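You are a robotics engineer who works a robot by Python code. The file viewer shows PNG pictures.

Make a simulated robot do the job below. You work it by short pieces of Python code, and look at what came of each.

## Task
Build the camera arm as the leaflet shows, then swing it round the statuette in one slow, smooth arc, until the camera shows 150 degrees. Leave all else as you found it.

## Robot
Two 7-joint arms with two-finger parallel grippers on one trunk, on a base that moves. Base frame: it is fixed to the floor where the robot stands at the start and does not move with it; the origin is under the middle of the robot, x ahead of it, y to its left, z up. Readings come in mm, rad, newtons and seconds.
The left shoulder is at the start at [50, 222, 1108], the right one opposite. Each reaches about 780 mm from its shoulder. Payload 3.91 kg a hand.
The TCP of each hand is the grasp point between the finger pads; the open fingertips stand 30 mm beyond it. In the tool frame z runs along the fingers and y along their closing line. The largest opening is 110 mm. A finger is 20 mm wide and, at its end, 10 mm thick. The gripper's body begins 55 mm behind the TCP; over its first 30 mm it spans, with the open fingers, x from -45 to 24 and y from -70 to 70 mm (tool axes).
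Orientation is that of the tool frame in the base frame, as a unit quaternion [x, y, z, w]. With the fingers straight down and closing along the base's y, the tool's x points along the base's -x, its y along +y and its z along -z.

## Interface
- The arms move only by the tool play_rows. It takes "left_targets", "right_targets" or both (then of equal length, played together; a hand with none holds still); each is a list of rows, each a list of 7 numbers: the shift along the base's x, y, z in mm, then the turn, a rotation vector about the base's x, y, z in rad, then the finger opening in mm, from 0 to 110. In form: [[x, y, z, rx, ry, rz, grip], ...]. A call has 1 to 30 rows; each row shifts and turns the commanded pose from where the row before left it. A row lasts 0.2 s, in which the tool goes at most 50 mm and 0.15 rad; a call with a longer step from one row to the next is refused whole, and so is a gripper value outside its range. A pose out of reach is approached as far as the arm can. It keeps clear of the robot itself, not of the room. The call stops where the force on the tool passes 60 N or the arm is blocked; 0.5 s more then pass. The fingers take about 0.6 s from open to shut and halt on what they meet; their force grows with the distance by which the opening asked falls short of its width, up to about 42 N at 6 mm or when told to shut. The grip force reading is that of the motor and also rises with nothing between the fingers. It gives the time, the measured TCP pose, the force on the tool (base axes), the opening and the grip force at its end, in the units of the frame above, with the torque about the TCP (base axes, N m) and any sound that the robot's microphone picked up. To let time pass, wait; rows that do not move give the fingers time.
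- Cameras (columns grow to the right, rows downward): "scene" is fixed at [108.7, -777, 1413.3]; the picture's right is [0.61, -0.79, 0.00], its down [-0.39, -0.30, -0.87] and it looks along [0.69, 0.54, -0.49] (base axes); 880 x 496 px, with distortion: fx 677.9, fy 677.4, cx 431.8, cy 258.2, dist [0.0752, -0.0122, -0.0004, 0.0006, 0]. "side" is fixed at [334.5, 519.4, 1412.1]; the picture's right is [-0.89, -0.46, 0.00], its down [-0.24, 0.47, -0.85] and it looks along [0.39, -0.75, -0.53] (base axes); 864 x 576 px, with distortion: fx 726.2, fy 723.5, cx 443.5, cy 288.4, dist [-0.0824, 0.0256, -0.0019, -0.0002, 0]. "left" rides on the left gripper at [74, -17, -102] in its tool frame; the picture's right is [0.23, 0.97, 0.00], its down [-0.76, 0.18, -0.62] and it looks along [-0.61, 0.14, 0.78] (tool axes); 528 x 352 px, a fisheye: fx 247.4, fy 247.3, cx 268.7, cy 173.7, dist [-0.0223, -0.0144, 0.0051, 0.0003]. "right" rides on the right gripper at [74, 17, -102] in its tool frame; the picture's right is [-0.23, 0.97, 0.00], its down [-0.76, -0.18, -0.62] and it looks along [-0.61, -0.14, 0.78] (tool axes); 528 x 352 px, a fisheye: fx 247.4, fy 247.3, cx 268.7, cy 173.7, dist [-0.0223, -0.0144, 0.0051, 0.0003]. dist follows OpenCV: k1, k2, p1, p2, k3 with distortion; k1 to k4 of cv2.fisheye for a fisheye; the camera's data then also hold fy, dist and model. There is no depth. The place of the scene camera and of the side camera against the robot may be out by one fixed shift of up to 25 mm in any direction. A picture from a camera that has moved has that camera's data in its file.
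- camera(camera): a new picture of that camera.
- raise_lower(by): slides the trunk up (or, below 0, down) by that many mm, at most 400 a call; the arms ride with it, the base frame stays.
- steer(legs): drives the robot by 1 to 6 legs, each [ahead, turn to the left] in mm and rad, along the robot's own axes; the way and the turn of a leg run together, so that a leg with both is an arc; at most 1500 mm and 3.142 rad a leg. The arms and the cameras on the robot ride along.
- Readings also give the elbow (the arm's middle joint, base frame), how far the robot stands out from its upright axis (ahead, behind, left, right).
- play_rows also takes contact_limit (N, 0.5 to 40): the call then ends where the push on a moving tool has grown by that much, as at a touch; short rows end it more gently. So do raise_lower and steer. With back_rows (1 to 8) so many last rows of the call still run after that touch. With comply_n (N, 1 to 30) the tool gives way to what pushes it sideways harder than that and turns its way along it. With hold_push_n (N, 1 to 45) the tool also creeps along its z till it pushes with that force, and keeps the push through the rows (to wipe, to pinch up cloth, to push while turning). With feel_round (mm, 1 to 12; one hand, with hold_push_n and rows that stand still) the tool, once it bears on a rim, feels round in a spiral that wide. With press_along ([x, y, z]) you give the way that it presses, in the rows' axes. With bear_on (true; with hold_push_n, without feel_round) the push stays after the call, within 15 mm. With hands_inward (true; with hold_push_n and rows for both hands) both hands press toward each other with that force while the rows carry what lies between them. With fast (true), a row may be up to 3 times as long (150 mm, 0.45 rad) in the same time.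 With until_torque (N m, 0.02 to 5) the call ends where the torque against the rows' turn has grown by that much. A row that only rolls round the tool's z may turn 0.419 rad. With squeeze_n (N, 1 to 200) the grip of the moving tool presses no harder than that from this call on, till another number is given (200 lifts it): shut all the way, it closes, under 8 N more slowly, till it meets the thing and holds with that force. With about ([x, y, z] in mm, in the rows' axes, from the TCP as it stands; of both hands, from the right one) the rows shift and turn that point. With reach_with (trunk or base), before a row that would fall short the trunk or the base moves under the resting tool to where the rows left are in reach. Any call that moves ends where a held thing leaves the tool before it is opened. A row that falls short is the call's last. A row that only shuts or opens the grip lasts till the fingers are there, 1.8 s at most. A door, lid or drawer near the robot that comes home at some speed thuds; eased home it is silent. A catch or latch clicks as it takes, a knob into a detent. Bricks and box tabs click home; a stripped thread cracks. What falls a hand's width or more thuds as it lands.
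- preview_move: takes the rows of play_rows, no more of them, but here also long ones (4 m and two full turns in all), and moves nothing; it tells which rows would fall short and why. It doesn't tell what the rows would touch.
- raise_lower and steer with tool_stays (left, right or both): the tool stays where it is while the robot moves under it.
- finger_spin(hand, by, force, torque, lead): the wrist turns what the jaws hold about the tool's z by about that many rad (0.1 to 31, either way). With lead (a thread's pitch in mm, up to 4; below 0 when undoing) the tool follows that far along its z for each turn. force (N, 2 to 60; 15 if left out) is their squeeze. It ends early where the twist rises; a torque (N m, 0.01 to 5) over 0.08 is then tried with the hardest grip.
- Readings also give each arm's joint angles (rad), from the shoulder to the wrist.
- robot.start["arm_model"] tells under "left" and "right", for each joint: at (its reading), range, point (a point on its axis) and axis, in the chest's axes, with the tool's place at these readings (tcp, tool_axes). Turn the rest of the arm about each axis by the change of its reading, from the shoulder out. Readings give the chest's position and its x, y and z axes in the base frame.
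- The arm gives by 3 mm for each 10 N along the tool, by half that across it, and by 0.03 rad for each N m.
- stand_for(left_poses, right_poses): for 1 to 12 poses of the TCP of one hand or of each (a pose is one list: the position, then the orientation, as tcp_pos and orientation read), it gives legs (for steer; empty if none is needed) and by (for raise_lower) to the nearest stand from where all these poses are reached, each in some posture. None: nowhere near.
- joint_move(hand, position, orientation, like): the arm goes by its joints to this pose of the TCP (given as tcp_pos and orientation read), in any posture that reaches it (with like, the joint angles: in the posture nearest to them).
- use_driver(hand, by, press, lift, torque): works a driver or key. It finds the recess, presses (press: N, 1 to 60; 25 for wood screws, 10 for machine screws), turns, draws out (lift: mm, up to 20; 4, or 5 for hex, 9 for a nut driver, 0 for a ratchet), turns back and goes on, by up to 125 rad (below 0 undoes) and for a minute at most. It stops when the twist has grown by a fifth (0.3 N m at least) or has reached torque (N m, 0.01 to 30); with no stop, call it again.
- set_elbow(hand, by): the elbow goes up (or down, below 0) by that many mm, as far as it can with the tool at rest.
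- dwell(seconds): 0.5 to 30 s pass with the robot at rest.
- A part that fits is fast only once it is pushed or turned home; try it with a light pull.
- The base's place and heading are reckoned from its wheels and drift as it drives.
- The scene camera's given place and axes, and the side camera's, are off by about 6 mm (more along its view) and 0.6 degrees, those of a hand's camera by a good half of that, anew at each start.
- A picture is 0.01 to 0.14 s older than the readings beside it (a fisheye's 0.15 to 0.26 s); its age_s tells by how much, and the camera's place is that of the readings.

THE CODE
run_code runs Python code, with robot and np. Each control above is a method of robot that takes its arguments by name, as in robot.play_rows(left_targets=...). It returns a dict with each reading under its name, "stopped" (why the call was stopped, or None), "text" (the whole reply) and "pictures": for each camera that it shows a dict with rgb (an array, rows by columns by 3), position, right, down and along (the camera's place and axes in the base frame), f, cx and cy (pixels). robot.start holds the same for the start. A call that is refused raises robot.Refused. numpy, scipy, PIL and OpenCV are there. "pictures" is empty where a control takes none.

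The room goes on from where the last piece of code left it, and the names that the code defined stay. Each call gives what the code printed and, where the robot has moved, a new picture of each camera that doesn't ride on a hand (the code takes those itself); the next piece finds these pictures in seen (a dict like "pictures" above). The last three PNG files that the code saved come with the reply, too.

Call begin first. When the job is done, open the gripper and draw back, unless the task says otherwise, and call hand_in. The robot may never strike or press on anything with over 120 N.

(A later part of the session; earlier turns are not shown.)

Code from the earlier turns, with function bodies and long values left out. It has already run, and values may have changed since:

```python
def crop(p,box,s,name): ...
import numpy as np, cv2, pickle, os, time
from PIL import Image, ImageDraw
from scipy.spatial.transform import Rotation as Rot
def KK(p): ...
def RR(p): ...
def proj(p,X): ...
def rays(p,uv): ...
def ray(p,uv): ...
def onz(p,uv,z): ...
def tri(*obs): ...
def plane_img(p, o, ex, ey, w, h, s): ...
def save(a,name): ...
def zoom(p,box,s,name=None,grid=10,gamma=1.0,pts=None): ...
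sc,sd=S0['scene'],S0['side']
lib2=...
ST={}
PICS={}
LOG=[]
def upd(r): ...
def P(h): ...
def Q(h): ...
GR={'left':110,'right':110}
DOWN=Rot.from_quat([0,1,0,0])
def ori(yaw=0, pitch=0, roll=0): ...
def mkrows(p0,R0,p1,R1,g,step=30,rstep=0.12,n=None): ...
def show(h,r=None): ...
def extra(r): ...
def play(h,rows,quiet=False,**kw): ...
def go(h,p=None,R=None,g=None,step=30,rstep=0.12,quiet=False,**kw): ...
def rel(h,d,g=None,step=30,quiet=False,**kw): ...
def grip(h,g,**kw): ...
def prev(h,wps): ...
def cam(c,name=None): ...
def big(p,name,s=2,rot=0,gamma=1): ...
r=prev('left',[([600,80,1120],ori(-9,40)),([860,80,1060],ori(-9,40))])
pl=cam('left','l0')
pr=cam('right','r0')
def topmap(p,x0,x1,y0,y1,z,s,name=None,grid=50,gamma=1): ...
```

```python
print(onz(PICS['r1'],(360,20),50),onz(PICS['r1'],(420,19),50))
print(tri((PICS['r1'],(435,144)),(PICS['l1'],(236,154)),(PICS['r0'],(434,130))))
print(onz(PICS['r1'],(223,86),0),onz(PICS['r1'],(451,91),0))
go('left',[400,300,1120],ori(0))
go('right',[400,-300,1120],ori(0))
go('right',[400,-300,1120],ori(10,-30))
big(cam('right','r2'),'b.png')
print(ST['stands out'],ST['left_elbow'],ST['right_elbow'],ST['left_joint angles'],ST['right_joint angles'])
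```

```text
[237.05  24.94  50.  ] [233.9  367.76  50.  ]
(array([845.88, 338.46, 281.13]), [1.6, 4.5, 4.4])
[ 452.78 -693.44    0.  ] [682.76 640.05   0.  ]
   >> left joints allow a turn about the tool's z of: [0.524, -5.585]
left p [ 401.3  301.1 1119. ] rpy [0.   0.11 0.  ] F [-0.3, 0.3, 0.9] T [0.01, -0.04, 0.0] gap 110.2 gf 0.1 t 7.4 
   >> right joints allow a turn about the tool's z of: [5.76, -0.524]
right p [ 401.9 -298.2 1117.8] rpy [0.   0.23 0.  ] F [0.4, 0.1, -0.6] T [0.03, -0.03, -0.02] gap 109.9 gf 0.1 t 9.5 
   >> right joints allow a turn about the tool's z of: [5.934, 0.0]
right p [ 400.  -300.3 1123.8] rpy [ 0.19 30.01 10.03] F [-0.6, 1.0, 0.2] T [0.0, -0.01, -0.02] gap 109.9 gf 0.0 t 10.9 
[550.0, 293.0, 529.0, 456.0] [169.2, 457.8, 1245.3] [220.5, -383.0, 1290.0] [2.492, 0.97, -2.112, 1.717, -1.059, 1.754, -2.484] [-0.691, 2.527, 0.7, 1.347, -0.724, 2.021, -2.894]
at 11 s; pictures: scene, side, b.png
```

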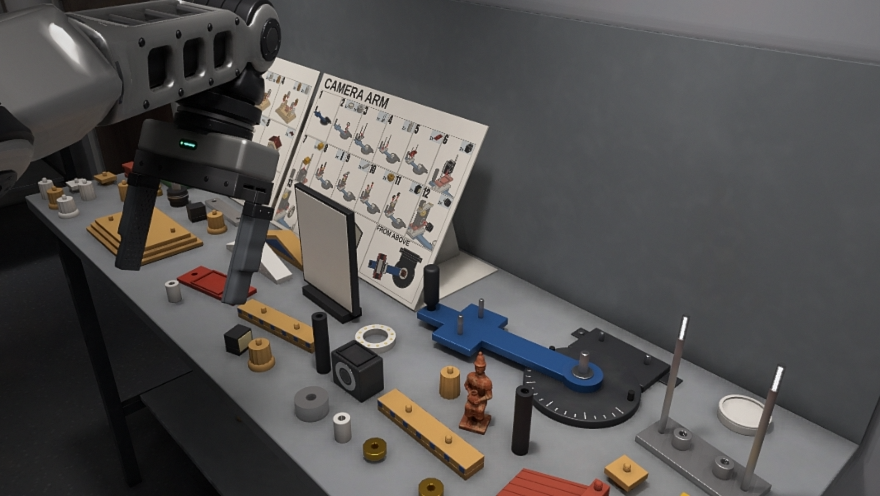

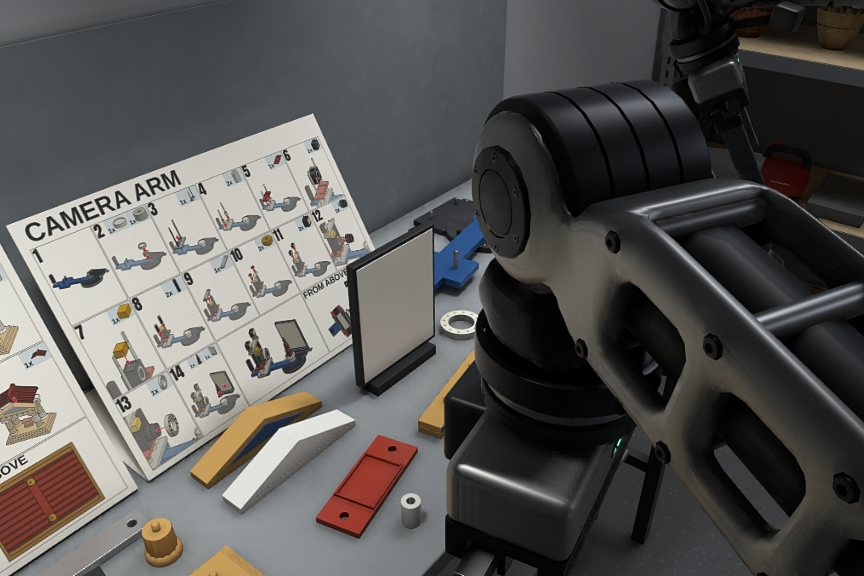

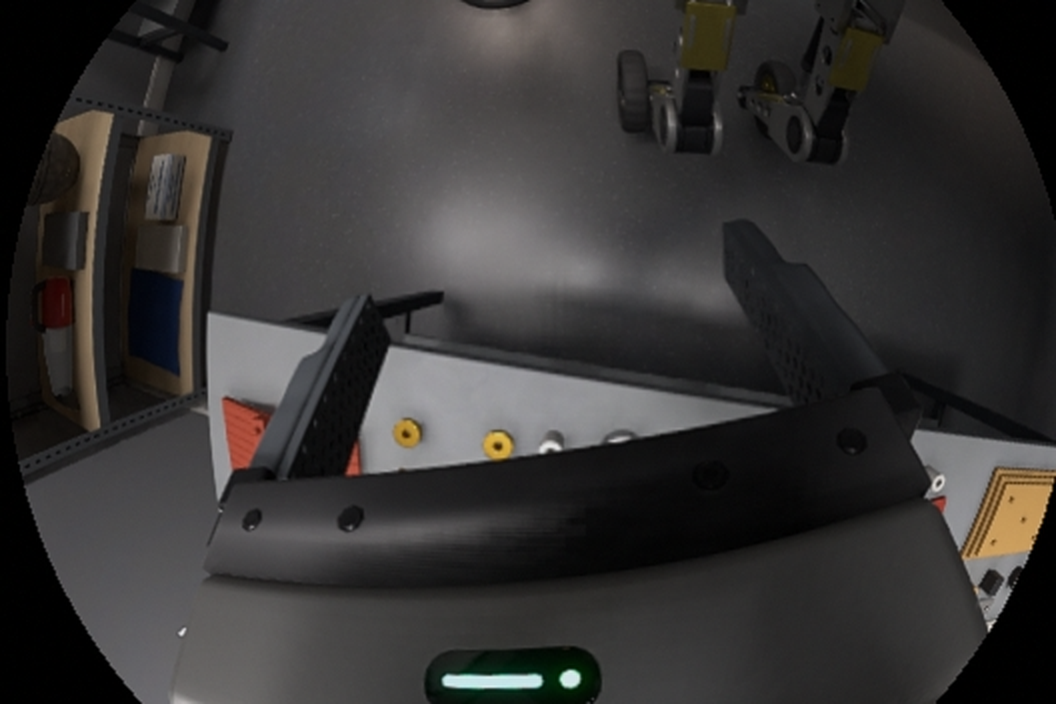

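```python
r1,r2,r0,l1,l0=[PICS[k] for k in ['r1','r2','r0','l1','l0']]
print(tri((r1,(358,19)),(r2,(348,76))),tri((r1,(424,18)),(r2,(413,81))))
print('shelf',onz(r1,(221,120),270),onz(r1,(472,120),270),onz(r1,(350,113),270),onz(l1,(298,144),270),onz(l1,(56,69),270))
print('edge',onz(r2,(104,156),830),onz(r2,(350,200),830),onz(l0,(474,208),830),onz(l0,(250,96),830))
print(robot.stand_for(right_poses=[[780,-500,900,0,1,0,0],[860,-680,850,0,1,0,0]]))
```

```text
(array([ 192.81, -115.55,  447.5 ]), [6.0, 6.0]) (array([190.69, 132.34, 446.05]), [4.1, 4.1])
shelf [ 521.84 -678.47  270.  ] [738.84 607.7  270.  ] [ 607.3  -137.85  270.  ] [731.83 598.03 270.  ] [ 520.64 -673.63  270.  ]
edge [ 408.69 -708.67  830.  ] [ 500.19 -192.68  830.  ] [629.37 619.78 830.  ] [514.7   -6.04 830.  ]
{'stopped': None, 'text': 'legs: [[0.0, -1.107], [503.1, 0.0], [0.0, 1.63]]\nby: 0.0', 'legs': [[0.0, -1.107], [503.1, 0.0], [0.0, 1.63]], 'by': 0.0, 'pictures': {}}
at 11 s; pictures: scene, side
```

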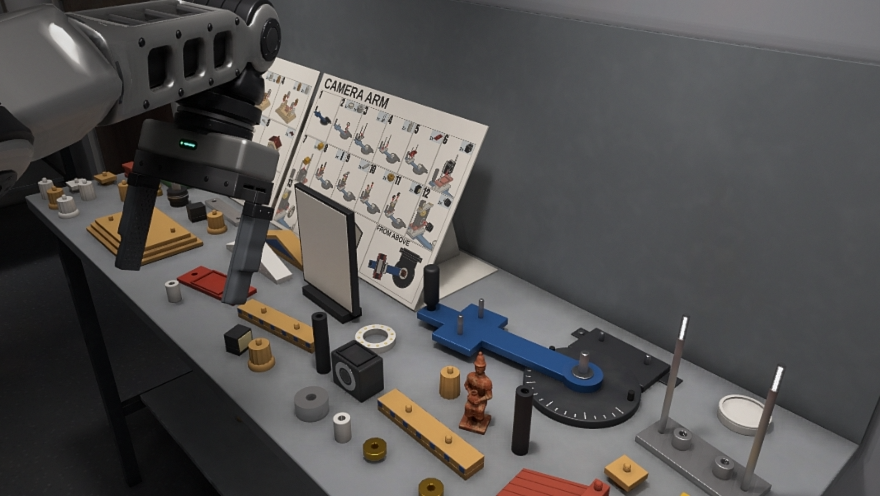

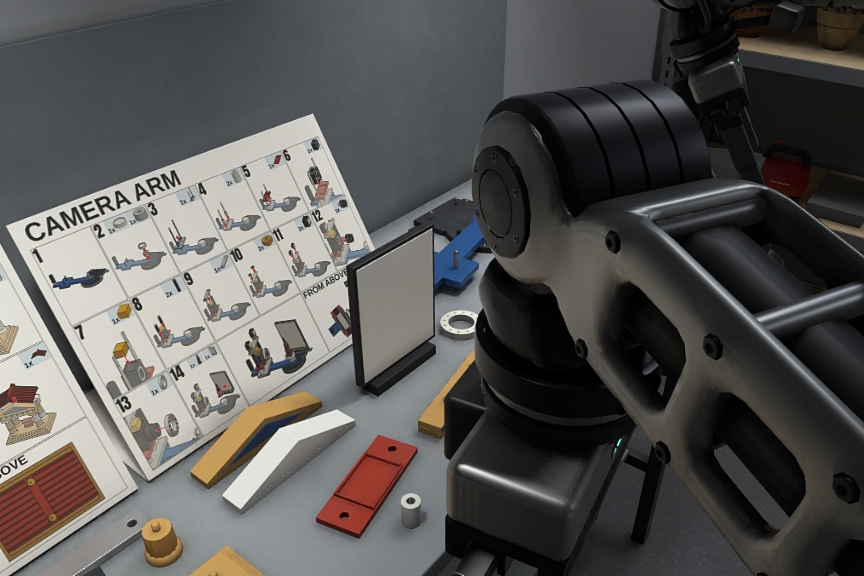

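```python
go('right',[380,-300,1130],ori(0,0))
r=upd(robot.steer(legs=[[0,-0.164],[230,0]])); print(r['text'])
big(cam('left','l2'),'a.png');big(cam('right','r3'),'b.png')
```

```text
>> right joints allow a turn about the tool's z of: [5.76, -0.524]
right p [ 380.2 -300.8 1129.5] rpy [-0.23 -0.69  0.  ] F [-0.9, -0.5, 0.0] T [0.01, 0.04, 0.02] gap 109.9 gf 0.1 t 12.3 
clock: 14.5
left_tcp_pos: [678.3, 194.1, 1117.5]
left_orientation: [0.086, 0.996, -0.001, -0.001]
left_wrist_force: [1.2, 0.5, -0.8]
left_torque: [0.02, 0.05, 0.04]
left_finger_gap: 110.2
left_grip_force: 0.1
left_joint angles: [2.489, 0.97, -2.11, 1.716, -1.059, 1.756, -2.494]
left_elbow: [471.2, 388.9, 1245.8]
right_tcp_pos: [558.3, -395.1, 1128.7]
right_orientation: [0.081, 0.997, -0.002, 0.002]
right_wrist_force: [0.4, -0.7, 0.3]
right_torque: [0.01, 0.02, 0.0]
right_finger_gap: 109.9
right_grip_force: 0.1
right_joint angles: [-0.365, 2.236, 0.712, 1.787, -0.922, 1.648, -2.543]
right_elbow: [290.5, -499.7, 1285.1]
trunk travel left (down, up): [-350.0, 133.0]
robot x, y, heading: [231.5, -36.4, -0.165]
stands out: [452.0, 293.0, 530.0, 523.0]
chest position: [232.9, -36.9, 1108.4]
chest axes: [[0.9866, -0.1633, -0.002], [0.1633, 0.9866, 0.0], [0.0019, -0.0003, 1.0]]
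at 15 s; pictures: scene, side, a.png, b.png
```

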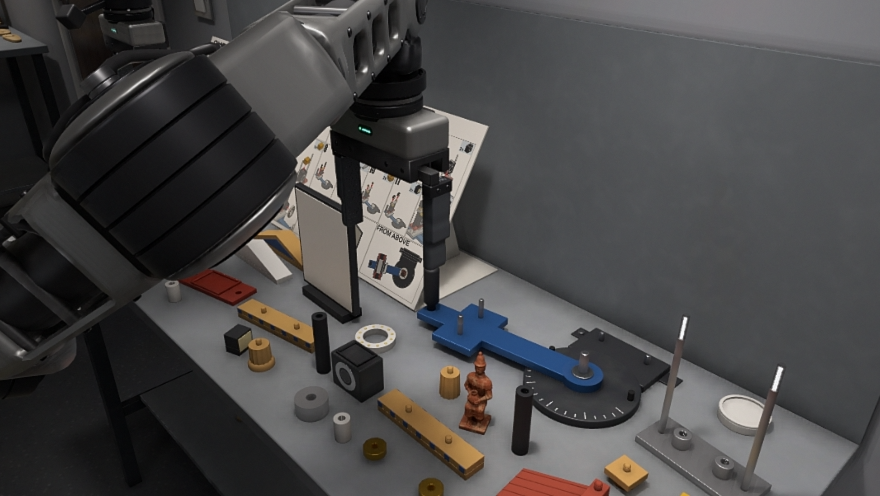

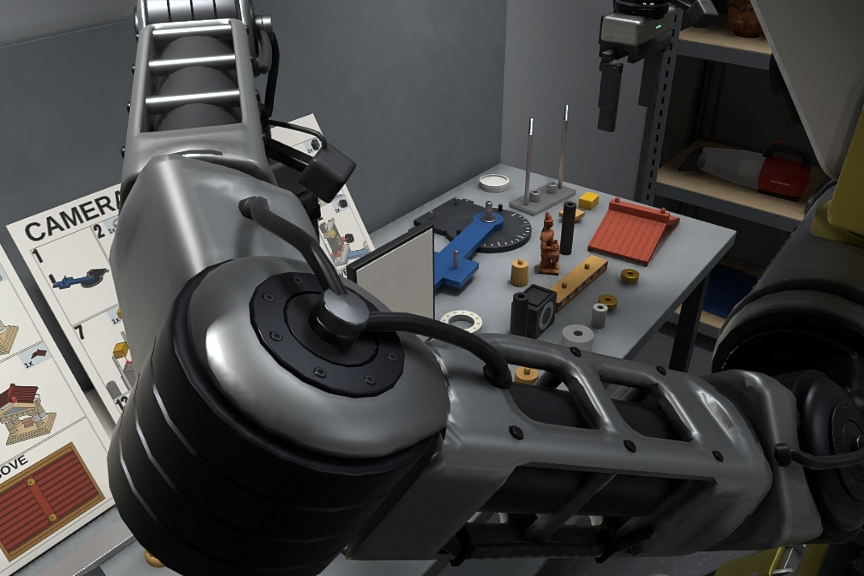

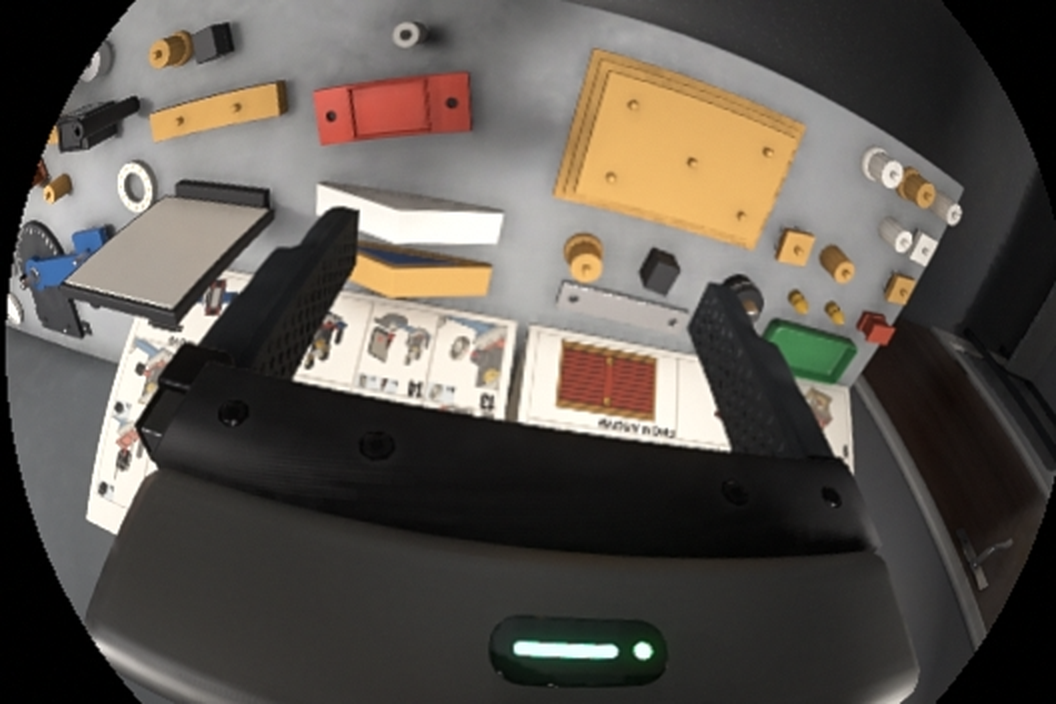

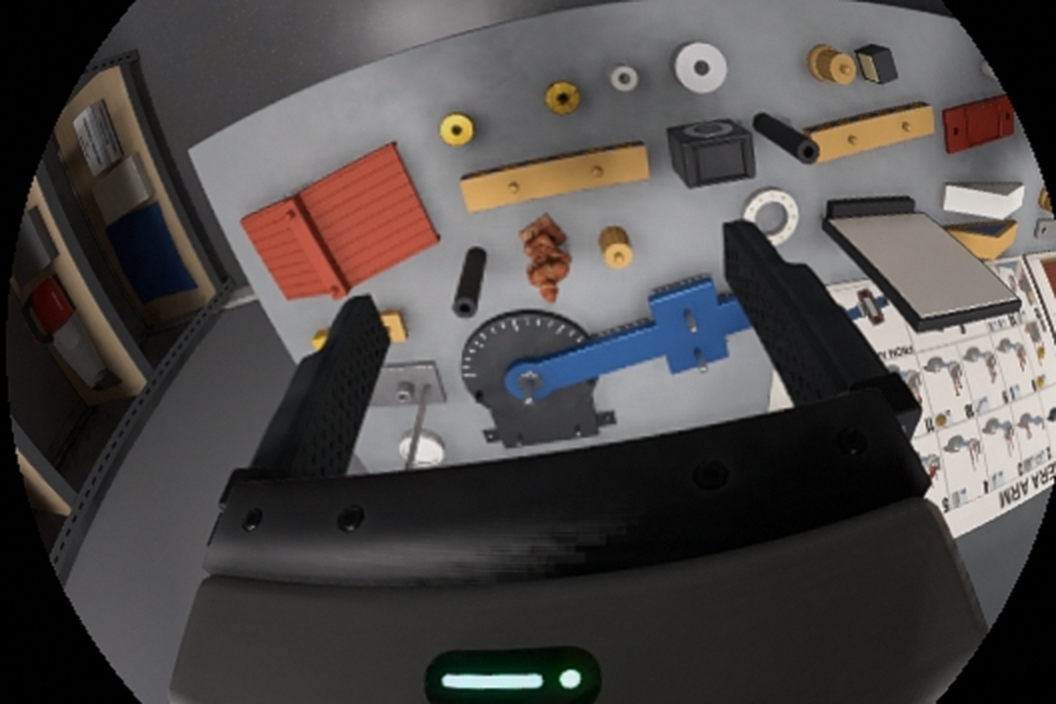

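```python
TL=np.array([997,168,1095.]);TR=np.array([930,-247,1095.]);BL=np.array([864,187,830.])
lex=(TR-TL)/np.linalg.norm(TR-TL); ley=BL-TL; ley-=lex*(ley@lex); print(np.linalg.norm(ley)); ley/=np.linalg.norm(ley); ln=np.cross(lex,ley); print(ln)
def lpt(u,v,d): return TL+lex*u+ley*v-ln*d
print(lpt(100,40,90))
go('left',[700,120,1130],ori(-9.4,58))
prev('left',[(lpt(100,40,90),ori(-9.4,58))])
print(ST['left_joint angles'],ST['left_elbow'])
big(cam('left','lf0'),'a.png',rot=180)
```

```text
297.1010653845188
[ 0.88 -0.14 -0.45]
[ 883.96   84.96 1100.01]
   >> left joints allow a turn about the tool's z of: [1.222, -4.887]
left p [ 698.8  120.3 1132.3] rpy [ -0.5  -57.99  -9.03] F [0.1, 0.1, -0.6] T [-0.04, 0.02, -0.02] gap 110.2 gf 0.1 t 16.7 
every row is in reach
[2.524, 1.143, -2.068, 2.375, -2.005, 1.215, -1.819] [447.0, 420.2, 1219.1]
at 17 s; pictures: scene, side, a.png
```

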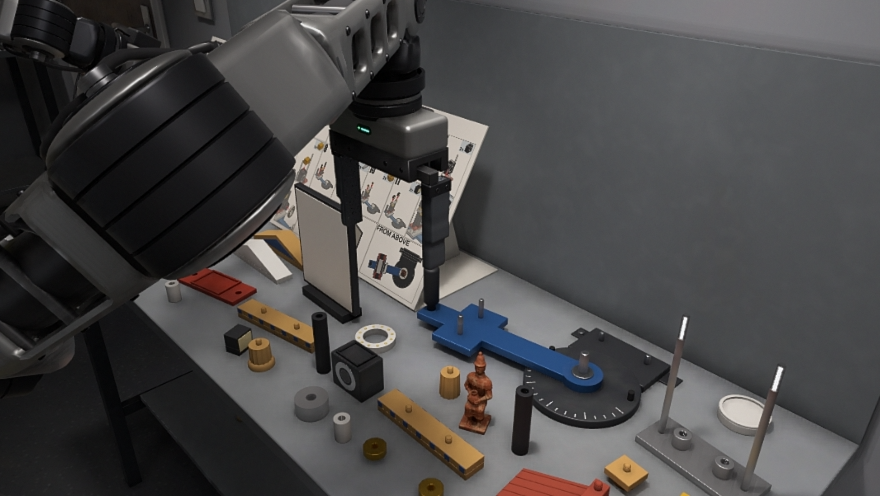

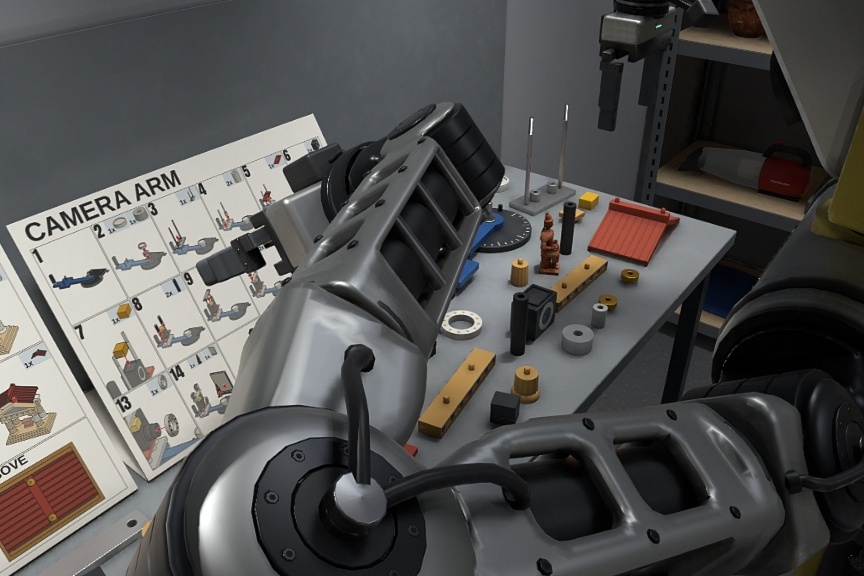

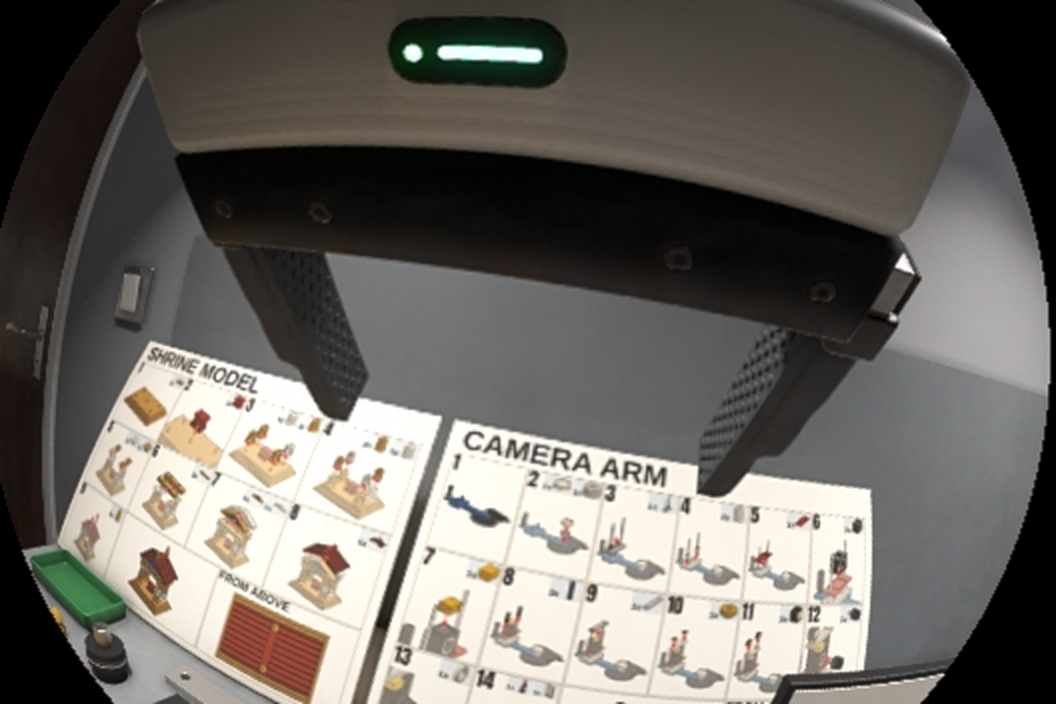

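```python
print(tri((PICS['lf0'],(92.5,106.5)),(PICS['l2'],(43.5,260))), proj(PICS['lf0'],[TL,TR]))
def leafshot(name,u0,u1,v0,v1,s=6,fn=None):
    p=cam('left',name)
    a=plane_img(p,lpt(u0,v0,0),lex,ley,u1-u0,v1-v0,s)
    a=(255*(a/255.)**1.3).astype(np.uint8)
    if fn: save(a,fn)
    return p
go('left',lpt(100,80,100),ori(-9.4,58))
go('left',lpt(100,80,65),ori(-9.4,58),contact_limit=4)
p=leafshot('lf1',0,220,20,180,fn='a.png'); big(p,'b.png',rot=180)
```

```text
(array([ 930.39, -224.18, 1099.9 ]), [7.9, 7.9]) [[307.42 138.64]
 [ 89.11 101.8 ]]
   >> left joints allow a turn about the tool's z of: [1.396, -5.76]
left p [ 857.2   89.1 1068.1] rpy [  0.19 -58.11  -9.56] F [0.2, -0.3, -0.4] T [-0.02, 0.02, 0.01] gap 110.2 gf 0.0 t 18.5 
   >> left joints allow a turn about the tool's z of: [1.396, -5.76]
left p [ 888.2   84.9 1053.7] rpy [  0.3  -58.11  -9.75] F [0.3, -0.6, -0.2] T [-0.04, 0.01, 0.0] gap 110.2 gf 0.1 t 20.3
at 20 s; pictures: scene, side, a.png, b.png
```

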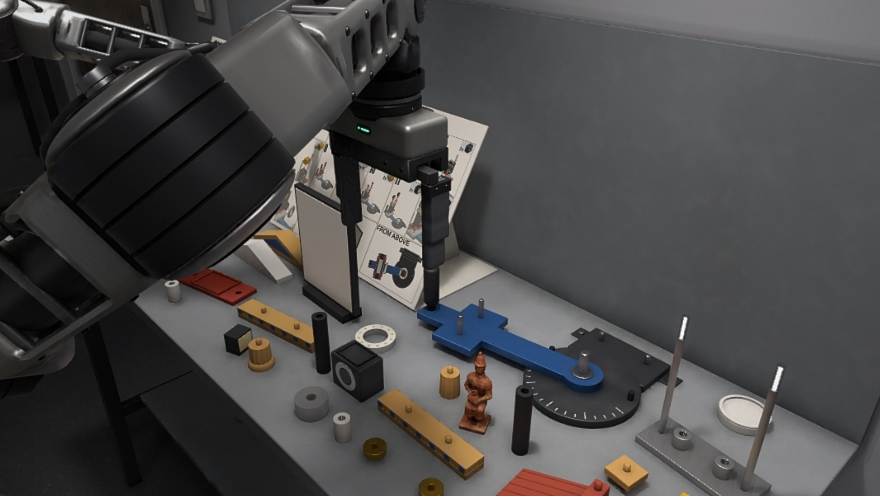

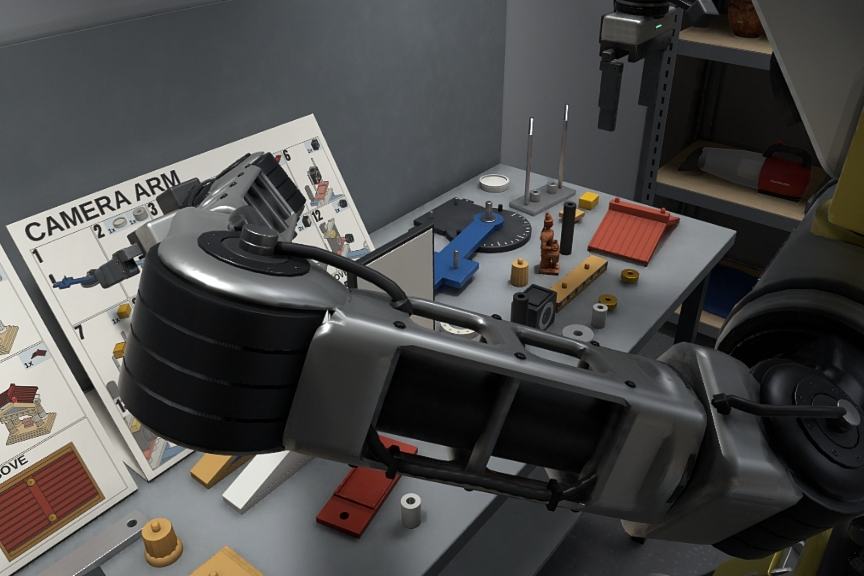

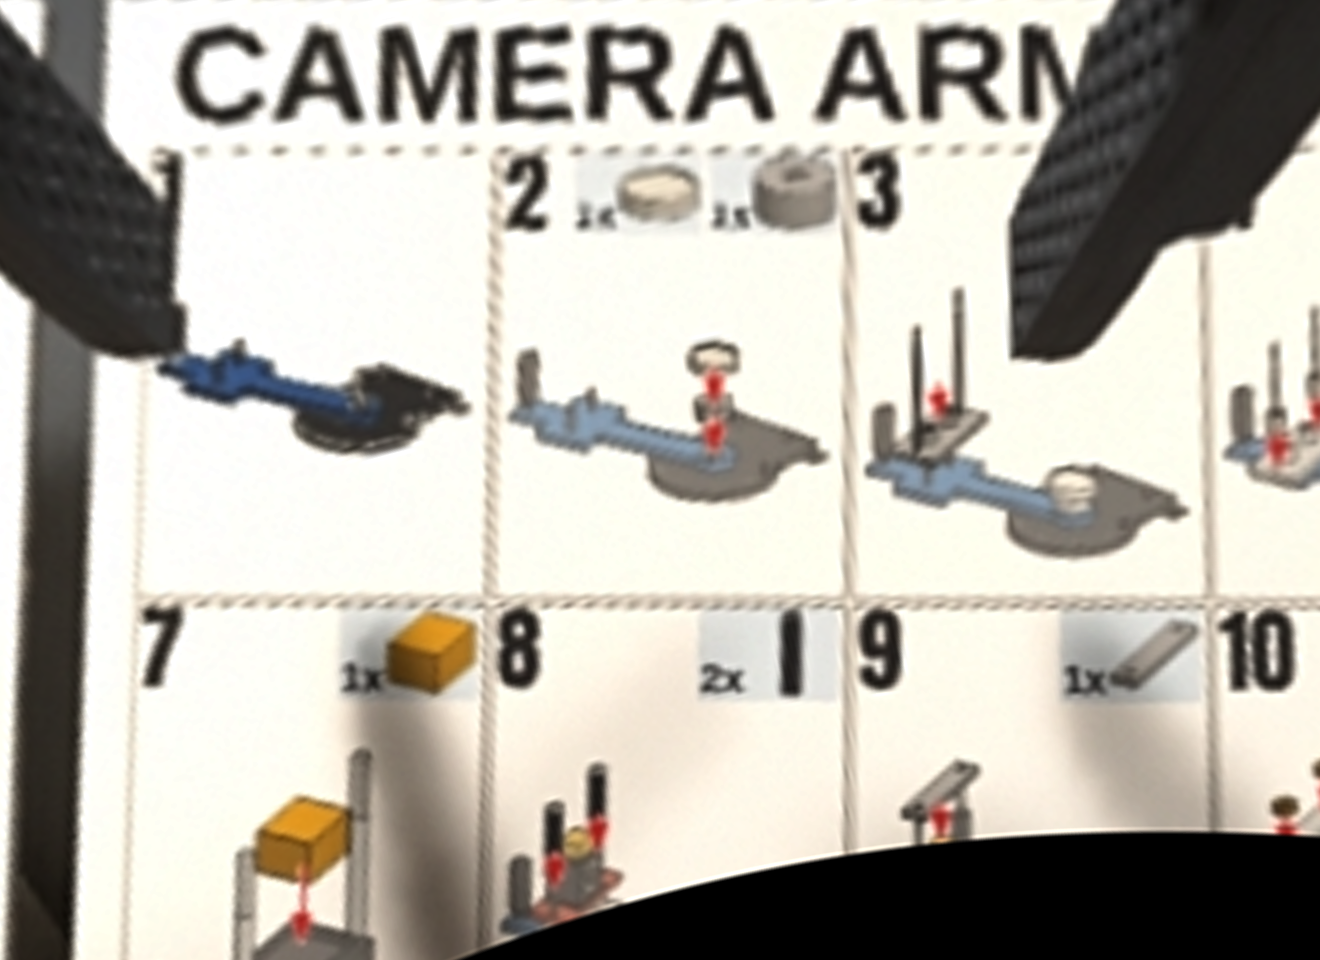

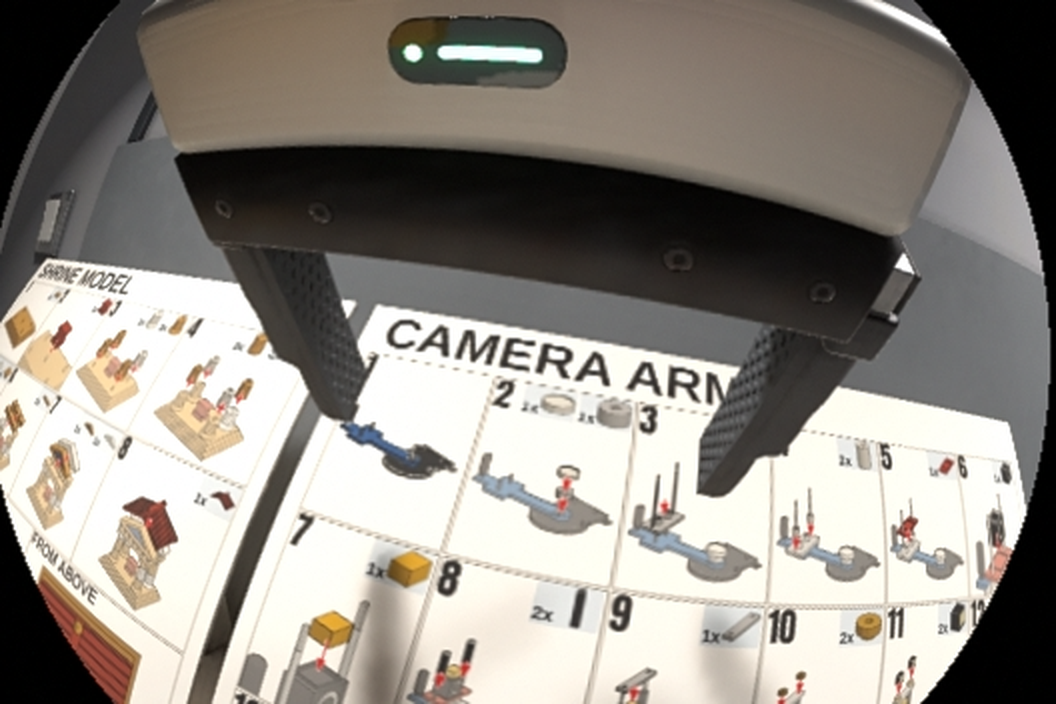

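```python
def un(x,y): return (527.25-x/2+0.0,351.25-y/2)
for a,b in [((376,305),(455,420)),((1008,421),(870,490)),((437,554),(505,567)),((768,606),(670,592)),((301,513),(426,549))]:
    X,e=tri((PICS['lf1'],un(*a)),(PICS['lf0'],un(*b))); d=X-TL
    print(X,e,d@lex,d@ley,d@ln)
X,e=tri((PICS['lf1'],un(1008,421)),(PICS['l2'],(43.5,260)));print(X,e,(X-TL)@ln)
```

```text
[1053.49  165.71 1093.51] [8.0, 8.0] -6.743098132271997 -24.051111572324423 50.74191307647315
[ 967.9  -277.28 1094.15] [7.3, 7.3] 444.2271704492053 -18.344860299535377 38.06168733132892
[ 901.62   95.69 1004.97] [7.6, 7.6] 86.5891584389314 117.6652246727991 -33.00197169805782
[945.66 -48.11 984.17] [9.6, 9.6] 221.53221965547564 106.19833614700141 35.629772745539434
[950.32 155.97 990.67] [7.2, 7.2] 19.311114798956005 113.02874690179569 7.77927301748253
[ 952.06 -246.7  1086.28] [4.9, 4.9] 23.32541883602446
at 20 s; pictures: none, as the robot has not moved
```

```python
upd(robot.dwell(seconds=0.6))
p=cam('left','lf1b'); q=PICS['lf1']
print(p['position'],q['position'],p['along'],q['along'])
g1=cv2.cvtColor(p['rgb'],cv2.COLOR_RGB2GRAY)[:110,200:400].astype(np.float32);g2=cv2.cvtColor(q['rgb'],cv2.COLOR_RGB2GRAY)[:110,200:400].astype(np.float32)
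print(cv2.phaseCorrelate(g1,g2))
for k in ['l0','l1','l2','lf0','lf1','lf1b','r0','r1','r2','r3']:
    p=PICS[k]; R=Rot.from_quat(p['quat']); print(k,R.inv().apply(p['position']-p['tcp']),np.round(R.inv().apply(p['along']),4).tolist(),p['age_s'])
```

```text
[ 761.6   87.2 1043.9] [ 761.8   87.1 1044. ] [ 0.99 -0.02  0.1 ] [ 0.99 -0.02  0.1 ]
((-0.4152624125024005, 0.10478243079193561), 1.030157439549764)
l0 [  74.64  -18.05 -102.  ] [-0.6076, 0.1415, 0.7816] 0.257
l1 [  73.03  -17.35 -102.3 ] [-0.6064, 0.1414, 0.7825] 0.244
l2 [  74.66  -16.12 -102.73] [-0.6076, 0.1417, 0.7816] 0.246
lf0 [  73.96  -17.54 -101.91] [-0.61, 0.1424, 0.7794] 0.26
lf1 [  74.25  -18.71 -101.06] [-0.6077, 0.143, 0.7812] 0.245
lf1b [  74.35  -18.58 -101.02] [-0.6078, 0.1415, 0.7814] 0.242
r0 [  73.54   17.45 -101.55] [-0.6081, -0.1427, 0.7809] 0.224
r1 [  72.8    18.1  -101.46] [-0.6084, -0.1421, 0.7808] 0.211
r2 [  74.94   15.18 -102.05] [-0.6092, -0.1415, 0.7803] 0.203
r3 [  73.01   16.29 -102.88] [-0.6079, -0.1418, 0.7813] 0.213
at 21 s; pictures: scene, side
```

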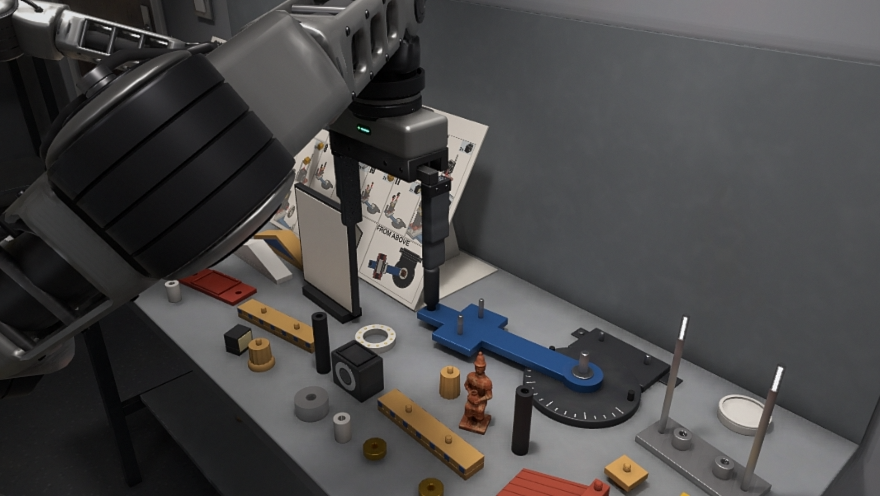

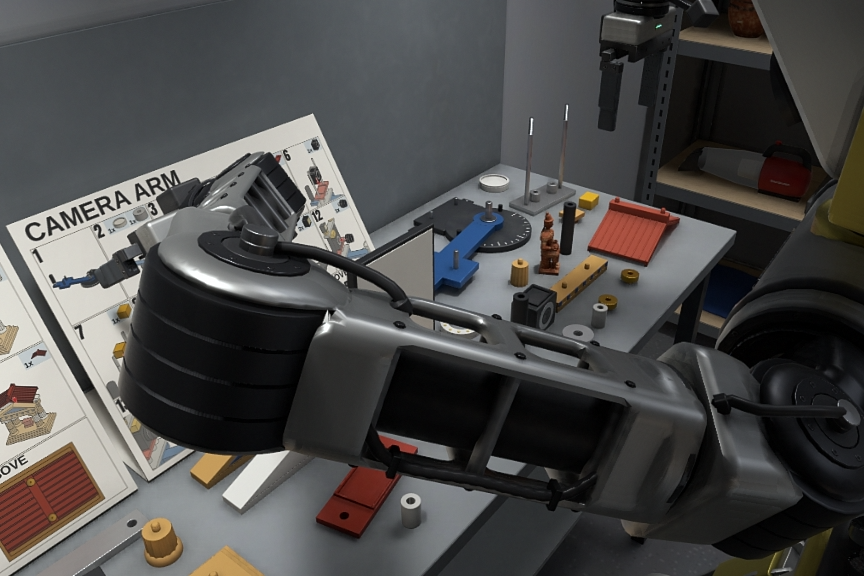

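```python
lib3=r'''
def shot(c,name=None,w=0.7):
    upd(robot.dwell(seconds=w)); return cam(c,name)
'''
open('lib3.py','w').write(lib3); exec(lib3)
def leafshot(name,u0,u1,v0,v1,s=6,fn=None):
    p=shot('left',name)
    a=plane_img(p,lpt(u0,v0,0),lex,ley,u1-u0,v1-v0,s)
    a=(255*(a/255.)**1.3).astype(np.uint8)
    if fn: save(a,fn)
    return p
go('left',lpt(210,80,65),ori(-9.4,58),contact_limit=4)
p=leafshot('lf2',110,330,20,180,fn='a.png'); big(p,'b.png',rot=180)
```

```text
>> left joints allow a turn about the tool's z of: [1.571, -5.411]
left p [ 868.   -25.8 1051.9] rpy [  0.3  -58.11  -9.75] F [0.1, 0.9, -0.7] T [0.03, -0.02, 0.03] gap 110.2 gf 0.1 t 25.9
at 27 s; pictures: scene, side, a.png, b.png
```

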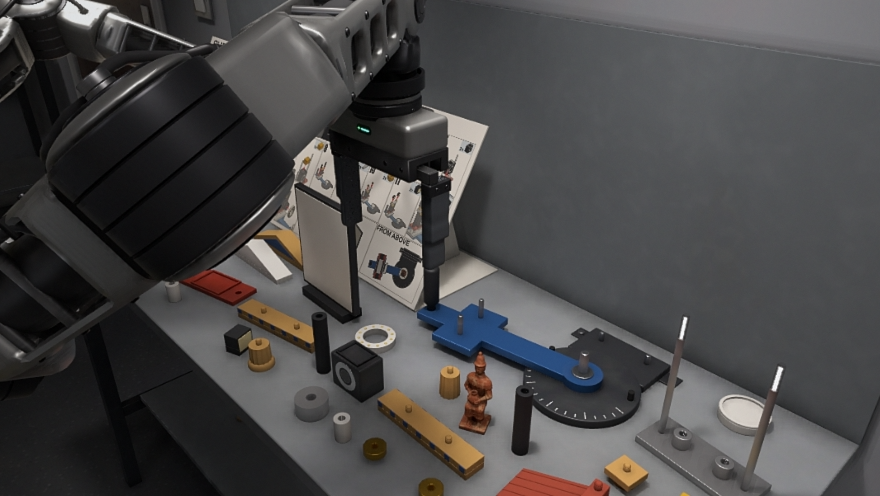

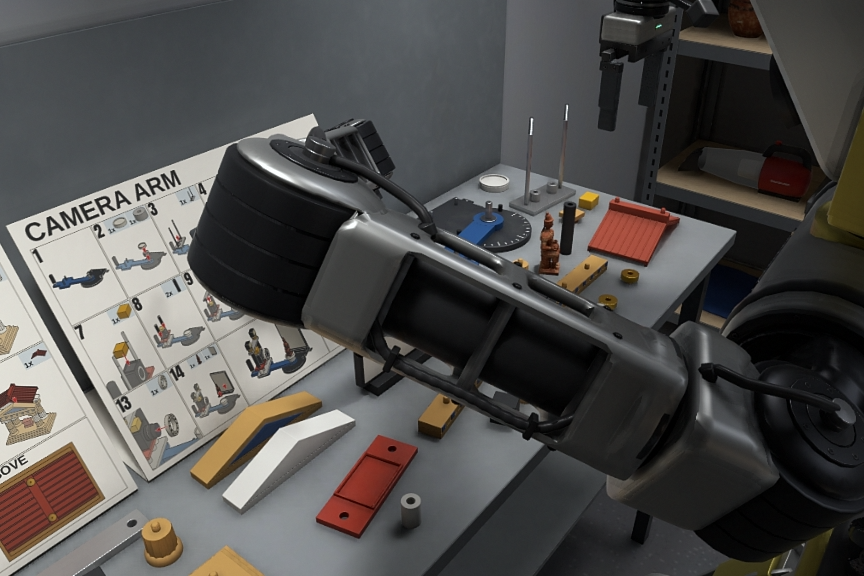

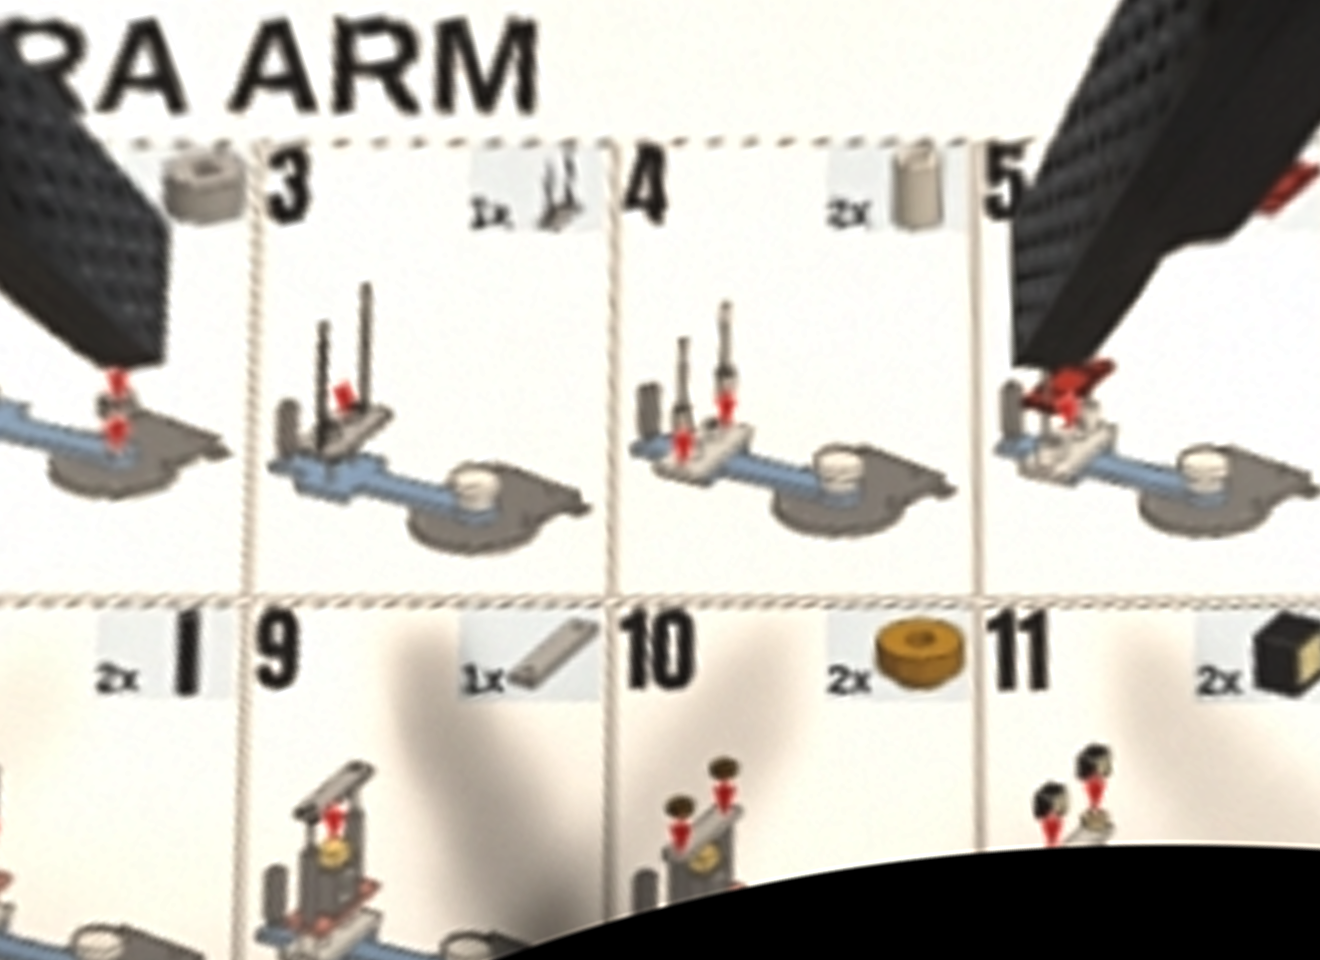

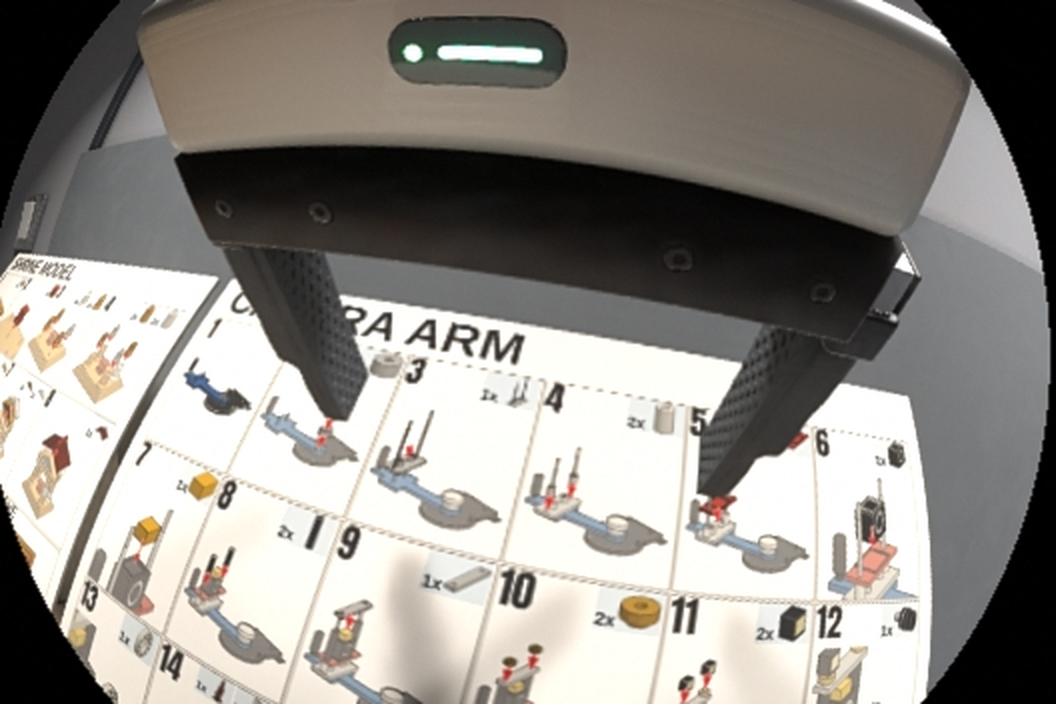

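```python
for a,b in [((1008,421),(908,396)),((437,554),(222,478)),((768,606),(499,561)),((301,513),(142,442)),((610,587),(340,519)),((884,604),(672,592))]:
    X,e=tri((PICS['lf1b'],un(*a)),(PICS['lf2'],un(*b))); d=X-TL
    print(X,e,d@lex,d@ley,d@ln)
go('left',lpt(210,30,50),ori(-9.4,58),contact_limit=4)
print(cam('left')['position'])
```

```text
[ 948.96 -250.2  1084.55] [0.6, 0.6] 420.51274511248874 0.6247433413831222 21.875311297418975
[946.68  98.87 981.16] [0.5, 0.5] 76.26866745112191 119.0165368672785 16.98507548991749
[924.35 -33.04 982.76] [0.7, 0.7] 210.04577033683233 118.05482995606638 15.352892690531016
[950.3  157.37 982.39] [0.5, 0.5] 17.934695017109746 120.51678142331099 11.302850004614934
[934.5   33.02 983.17] [0.3, 0.3] 143.21153452138452 117.91899670636388 14.721679230986103
[ 919.6  -102.93  980.72] [0.1, 0.1] 279.79910157549733 116.95240265202526 22.029089405726502
   >> left joints allow a turn about the tool's z of: [1.222, -5.585]
left p [ 907.2  -30.  1093.2] rpy [ -0.44 -57.83  -8.92] F [0.4, 0.1, 0.0] T [0.01, 0.02, 0.04] gap 110.2 gf 0.1 t 29.2 
[ 780.9  -26.6 1084.7]
at 29 s; pictures: scene, side
```

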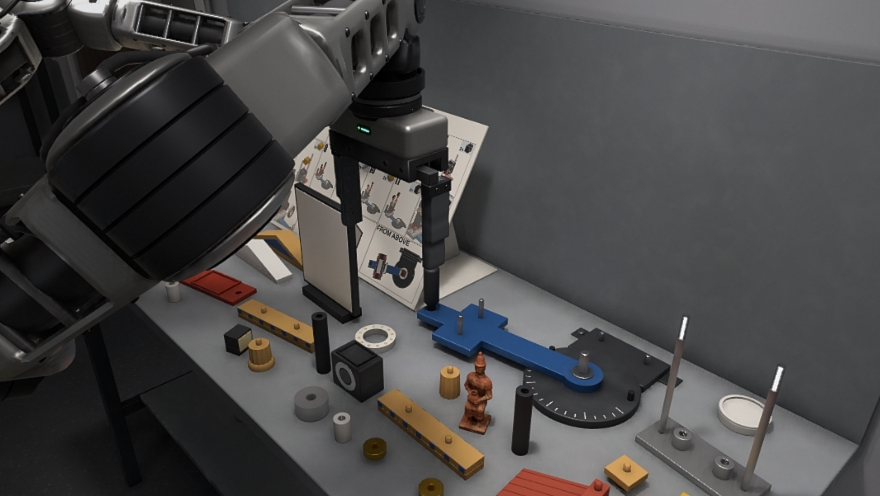

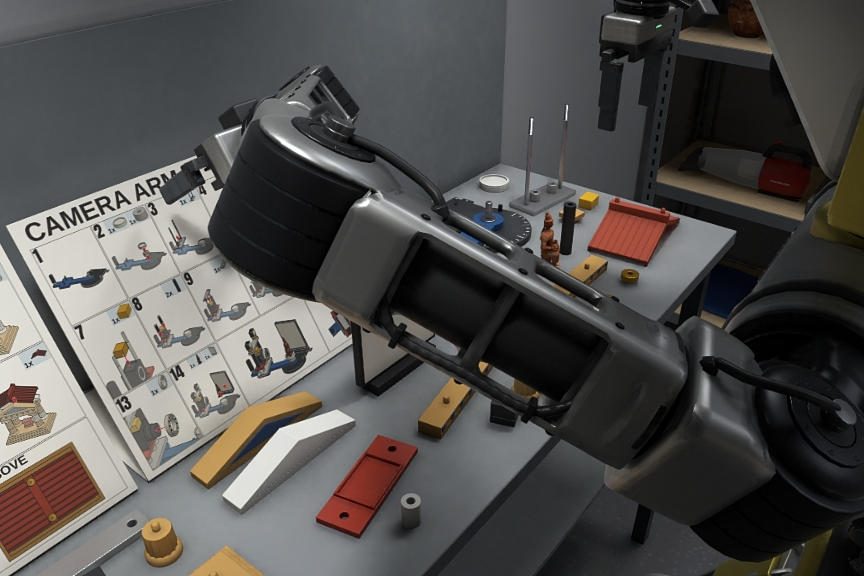

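```python
TL=TL+17*ln
go('left',lpt(210,40,70),ori(-9.4,35))
prev('left',[(lpt(320,90,52),ori(-20,35))])
go('left',lpt(320,50,62),ori(-15,35))
go('left',lpt(325,100,52),ori(-15,35),contact_limit=4)
p=leafshot('lf3',210,420,30,210,fn='a.png'); big(p,'b.png',rot=180); print(p['position'])
```

```text
>> left joints allow a turn about the tool's z of: [0.524, -5.411]
left p [ 899.7  -27.4 1081.9] rpy [  0.09 -34.68  -9.53] F [0.8, 0.7, 0.0] T [-0.03, 0.0, 0.02] gap 110.2 gf 0.1 t 30.4 
every row is in reach
   >> left joints allow a turn about the tool's z of: [0.524, -5.411]
left p [ 885.2 -139.4 1067.4] rpy [ -0.15 -35.35 -14.66] F [-0.3, -0.9, 0.2] T [0.05, -0.03, 0.0] gap 110.2 gf 0.0 t 31.6 
   >> left joints allow a turn about the tool's z of: [0.698, -5.236]
left p [ 868.2 -140.4 1023.1] rpy [  0.29 -35.08 -15.4 ] F [0.2, 0.1, -0.5] T [-0.03, 0.02, -0.01] gap 110.2 gf 0.0 t 33.9 
[ 749.3 -124.8 1064.1]
at 35 s; pictures: scene, side, a.png, b.png
```

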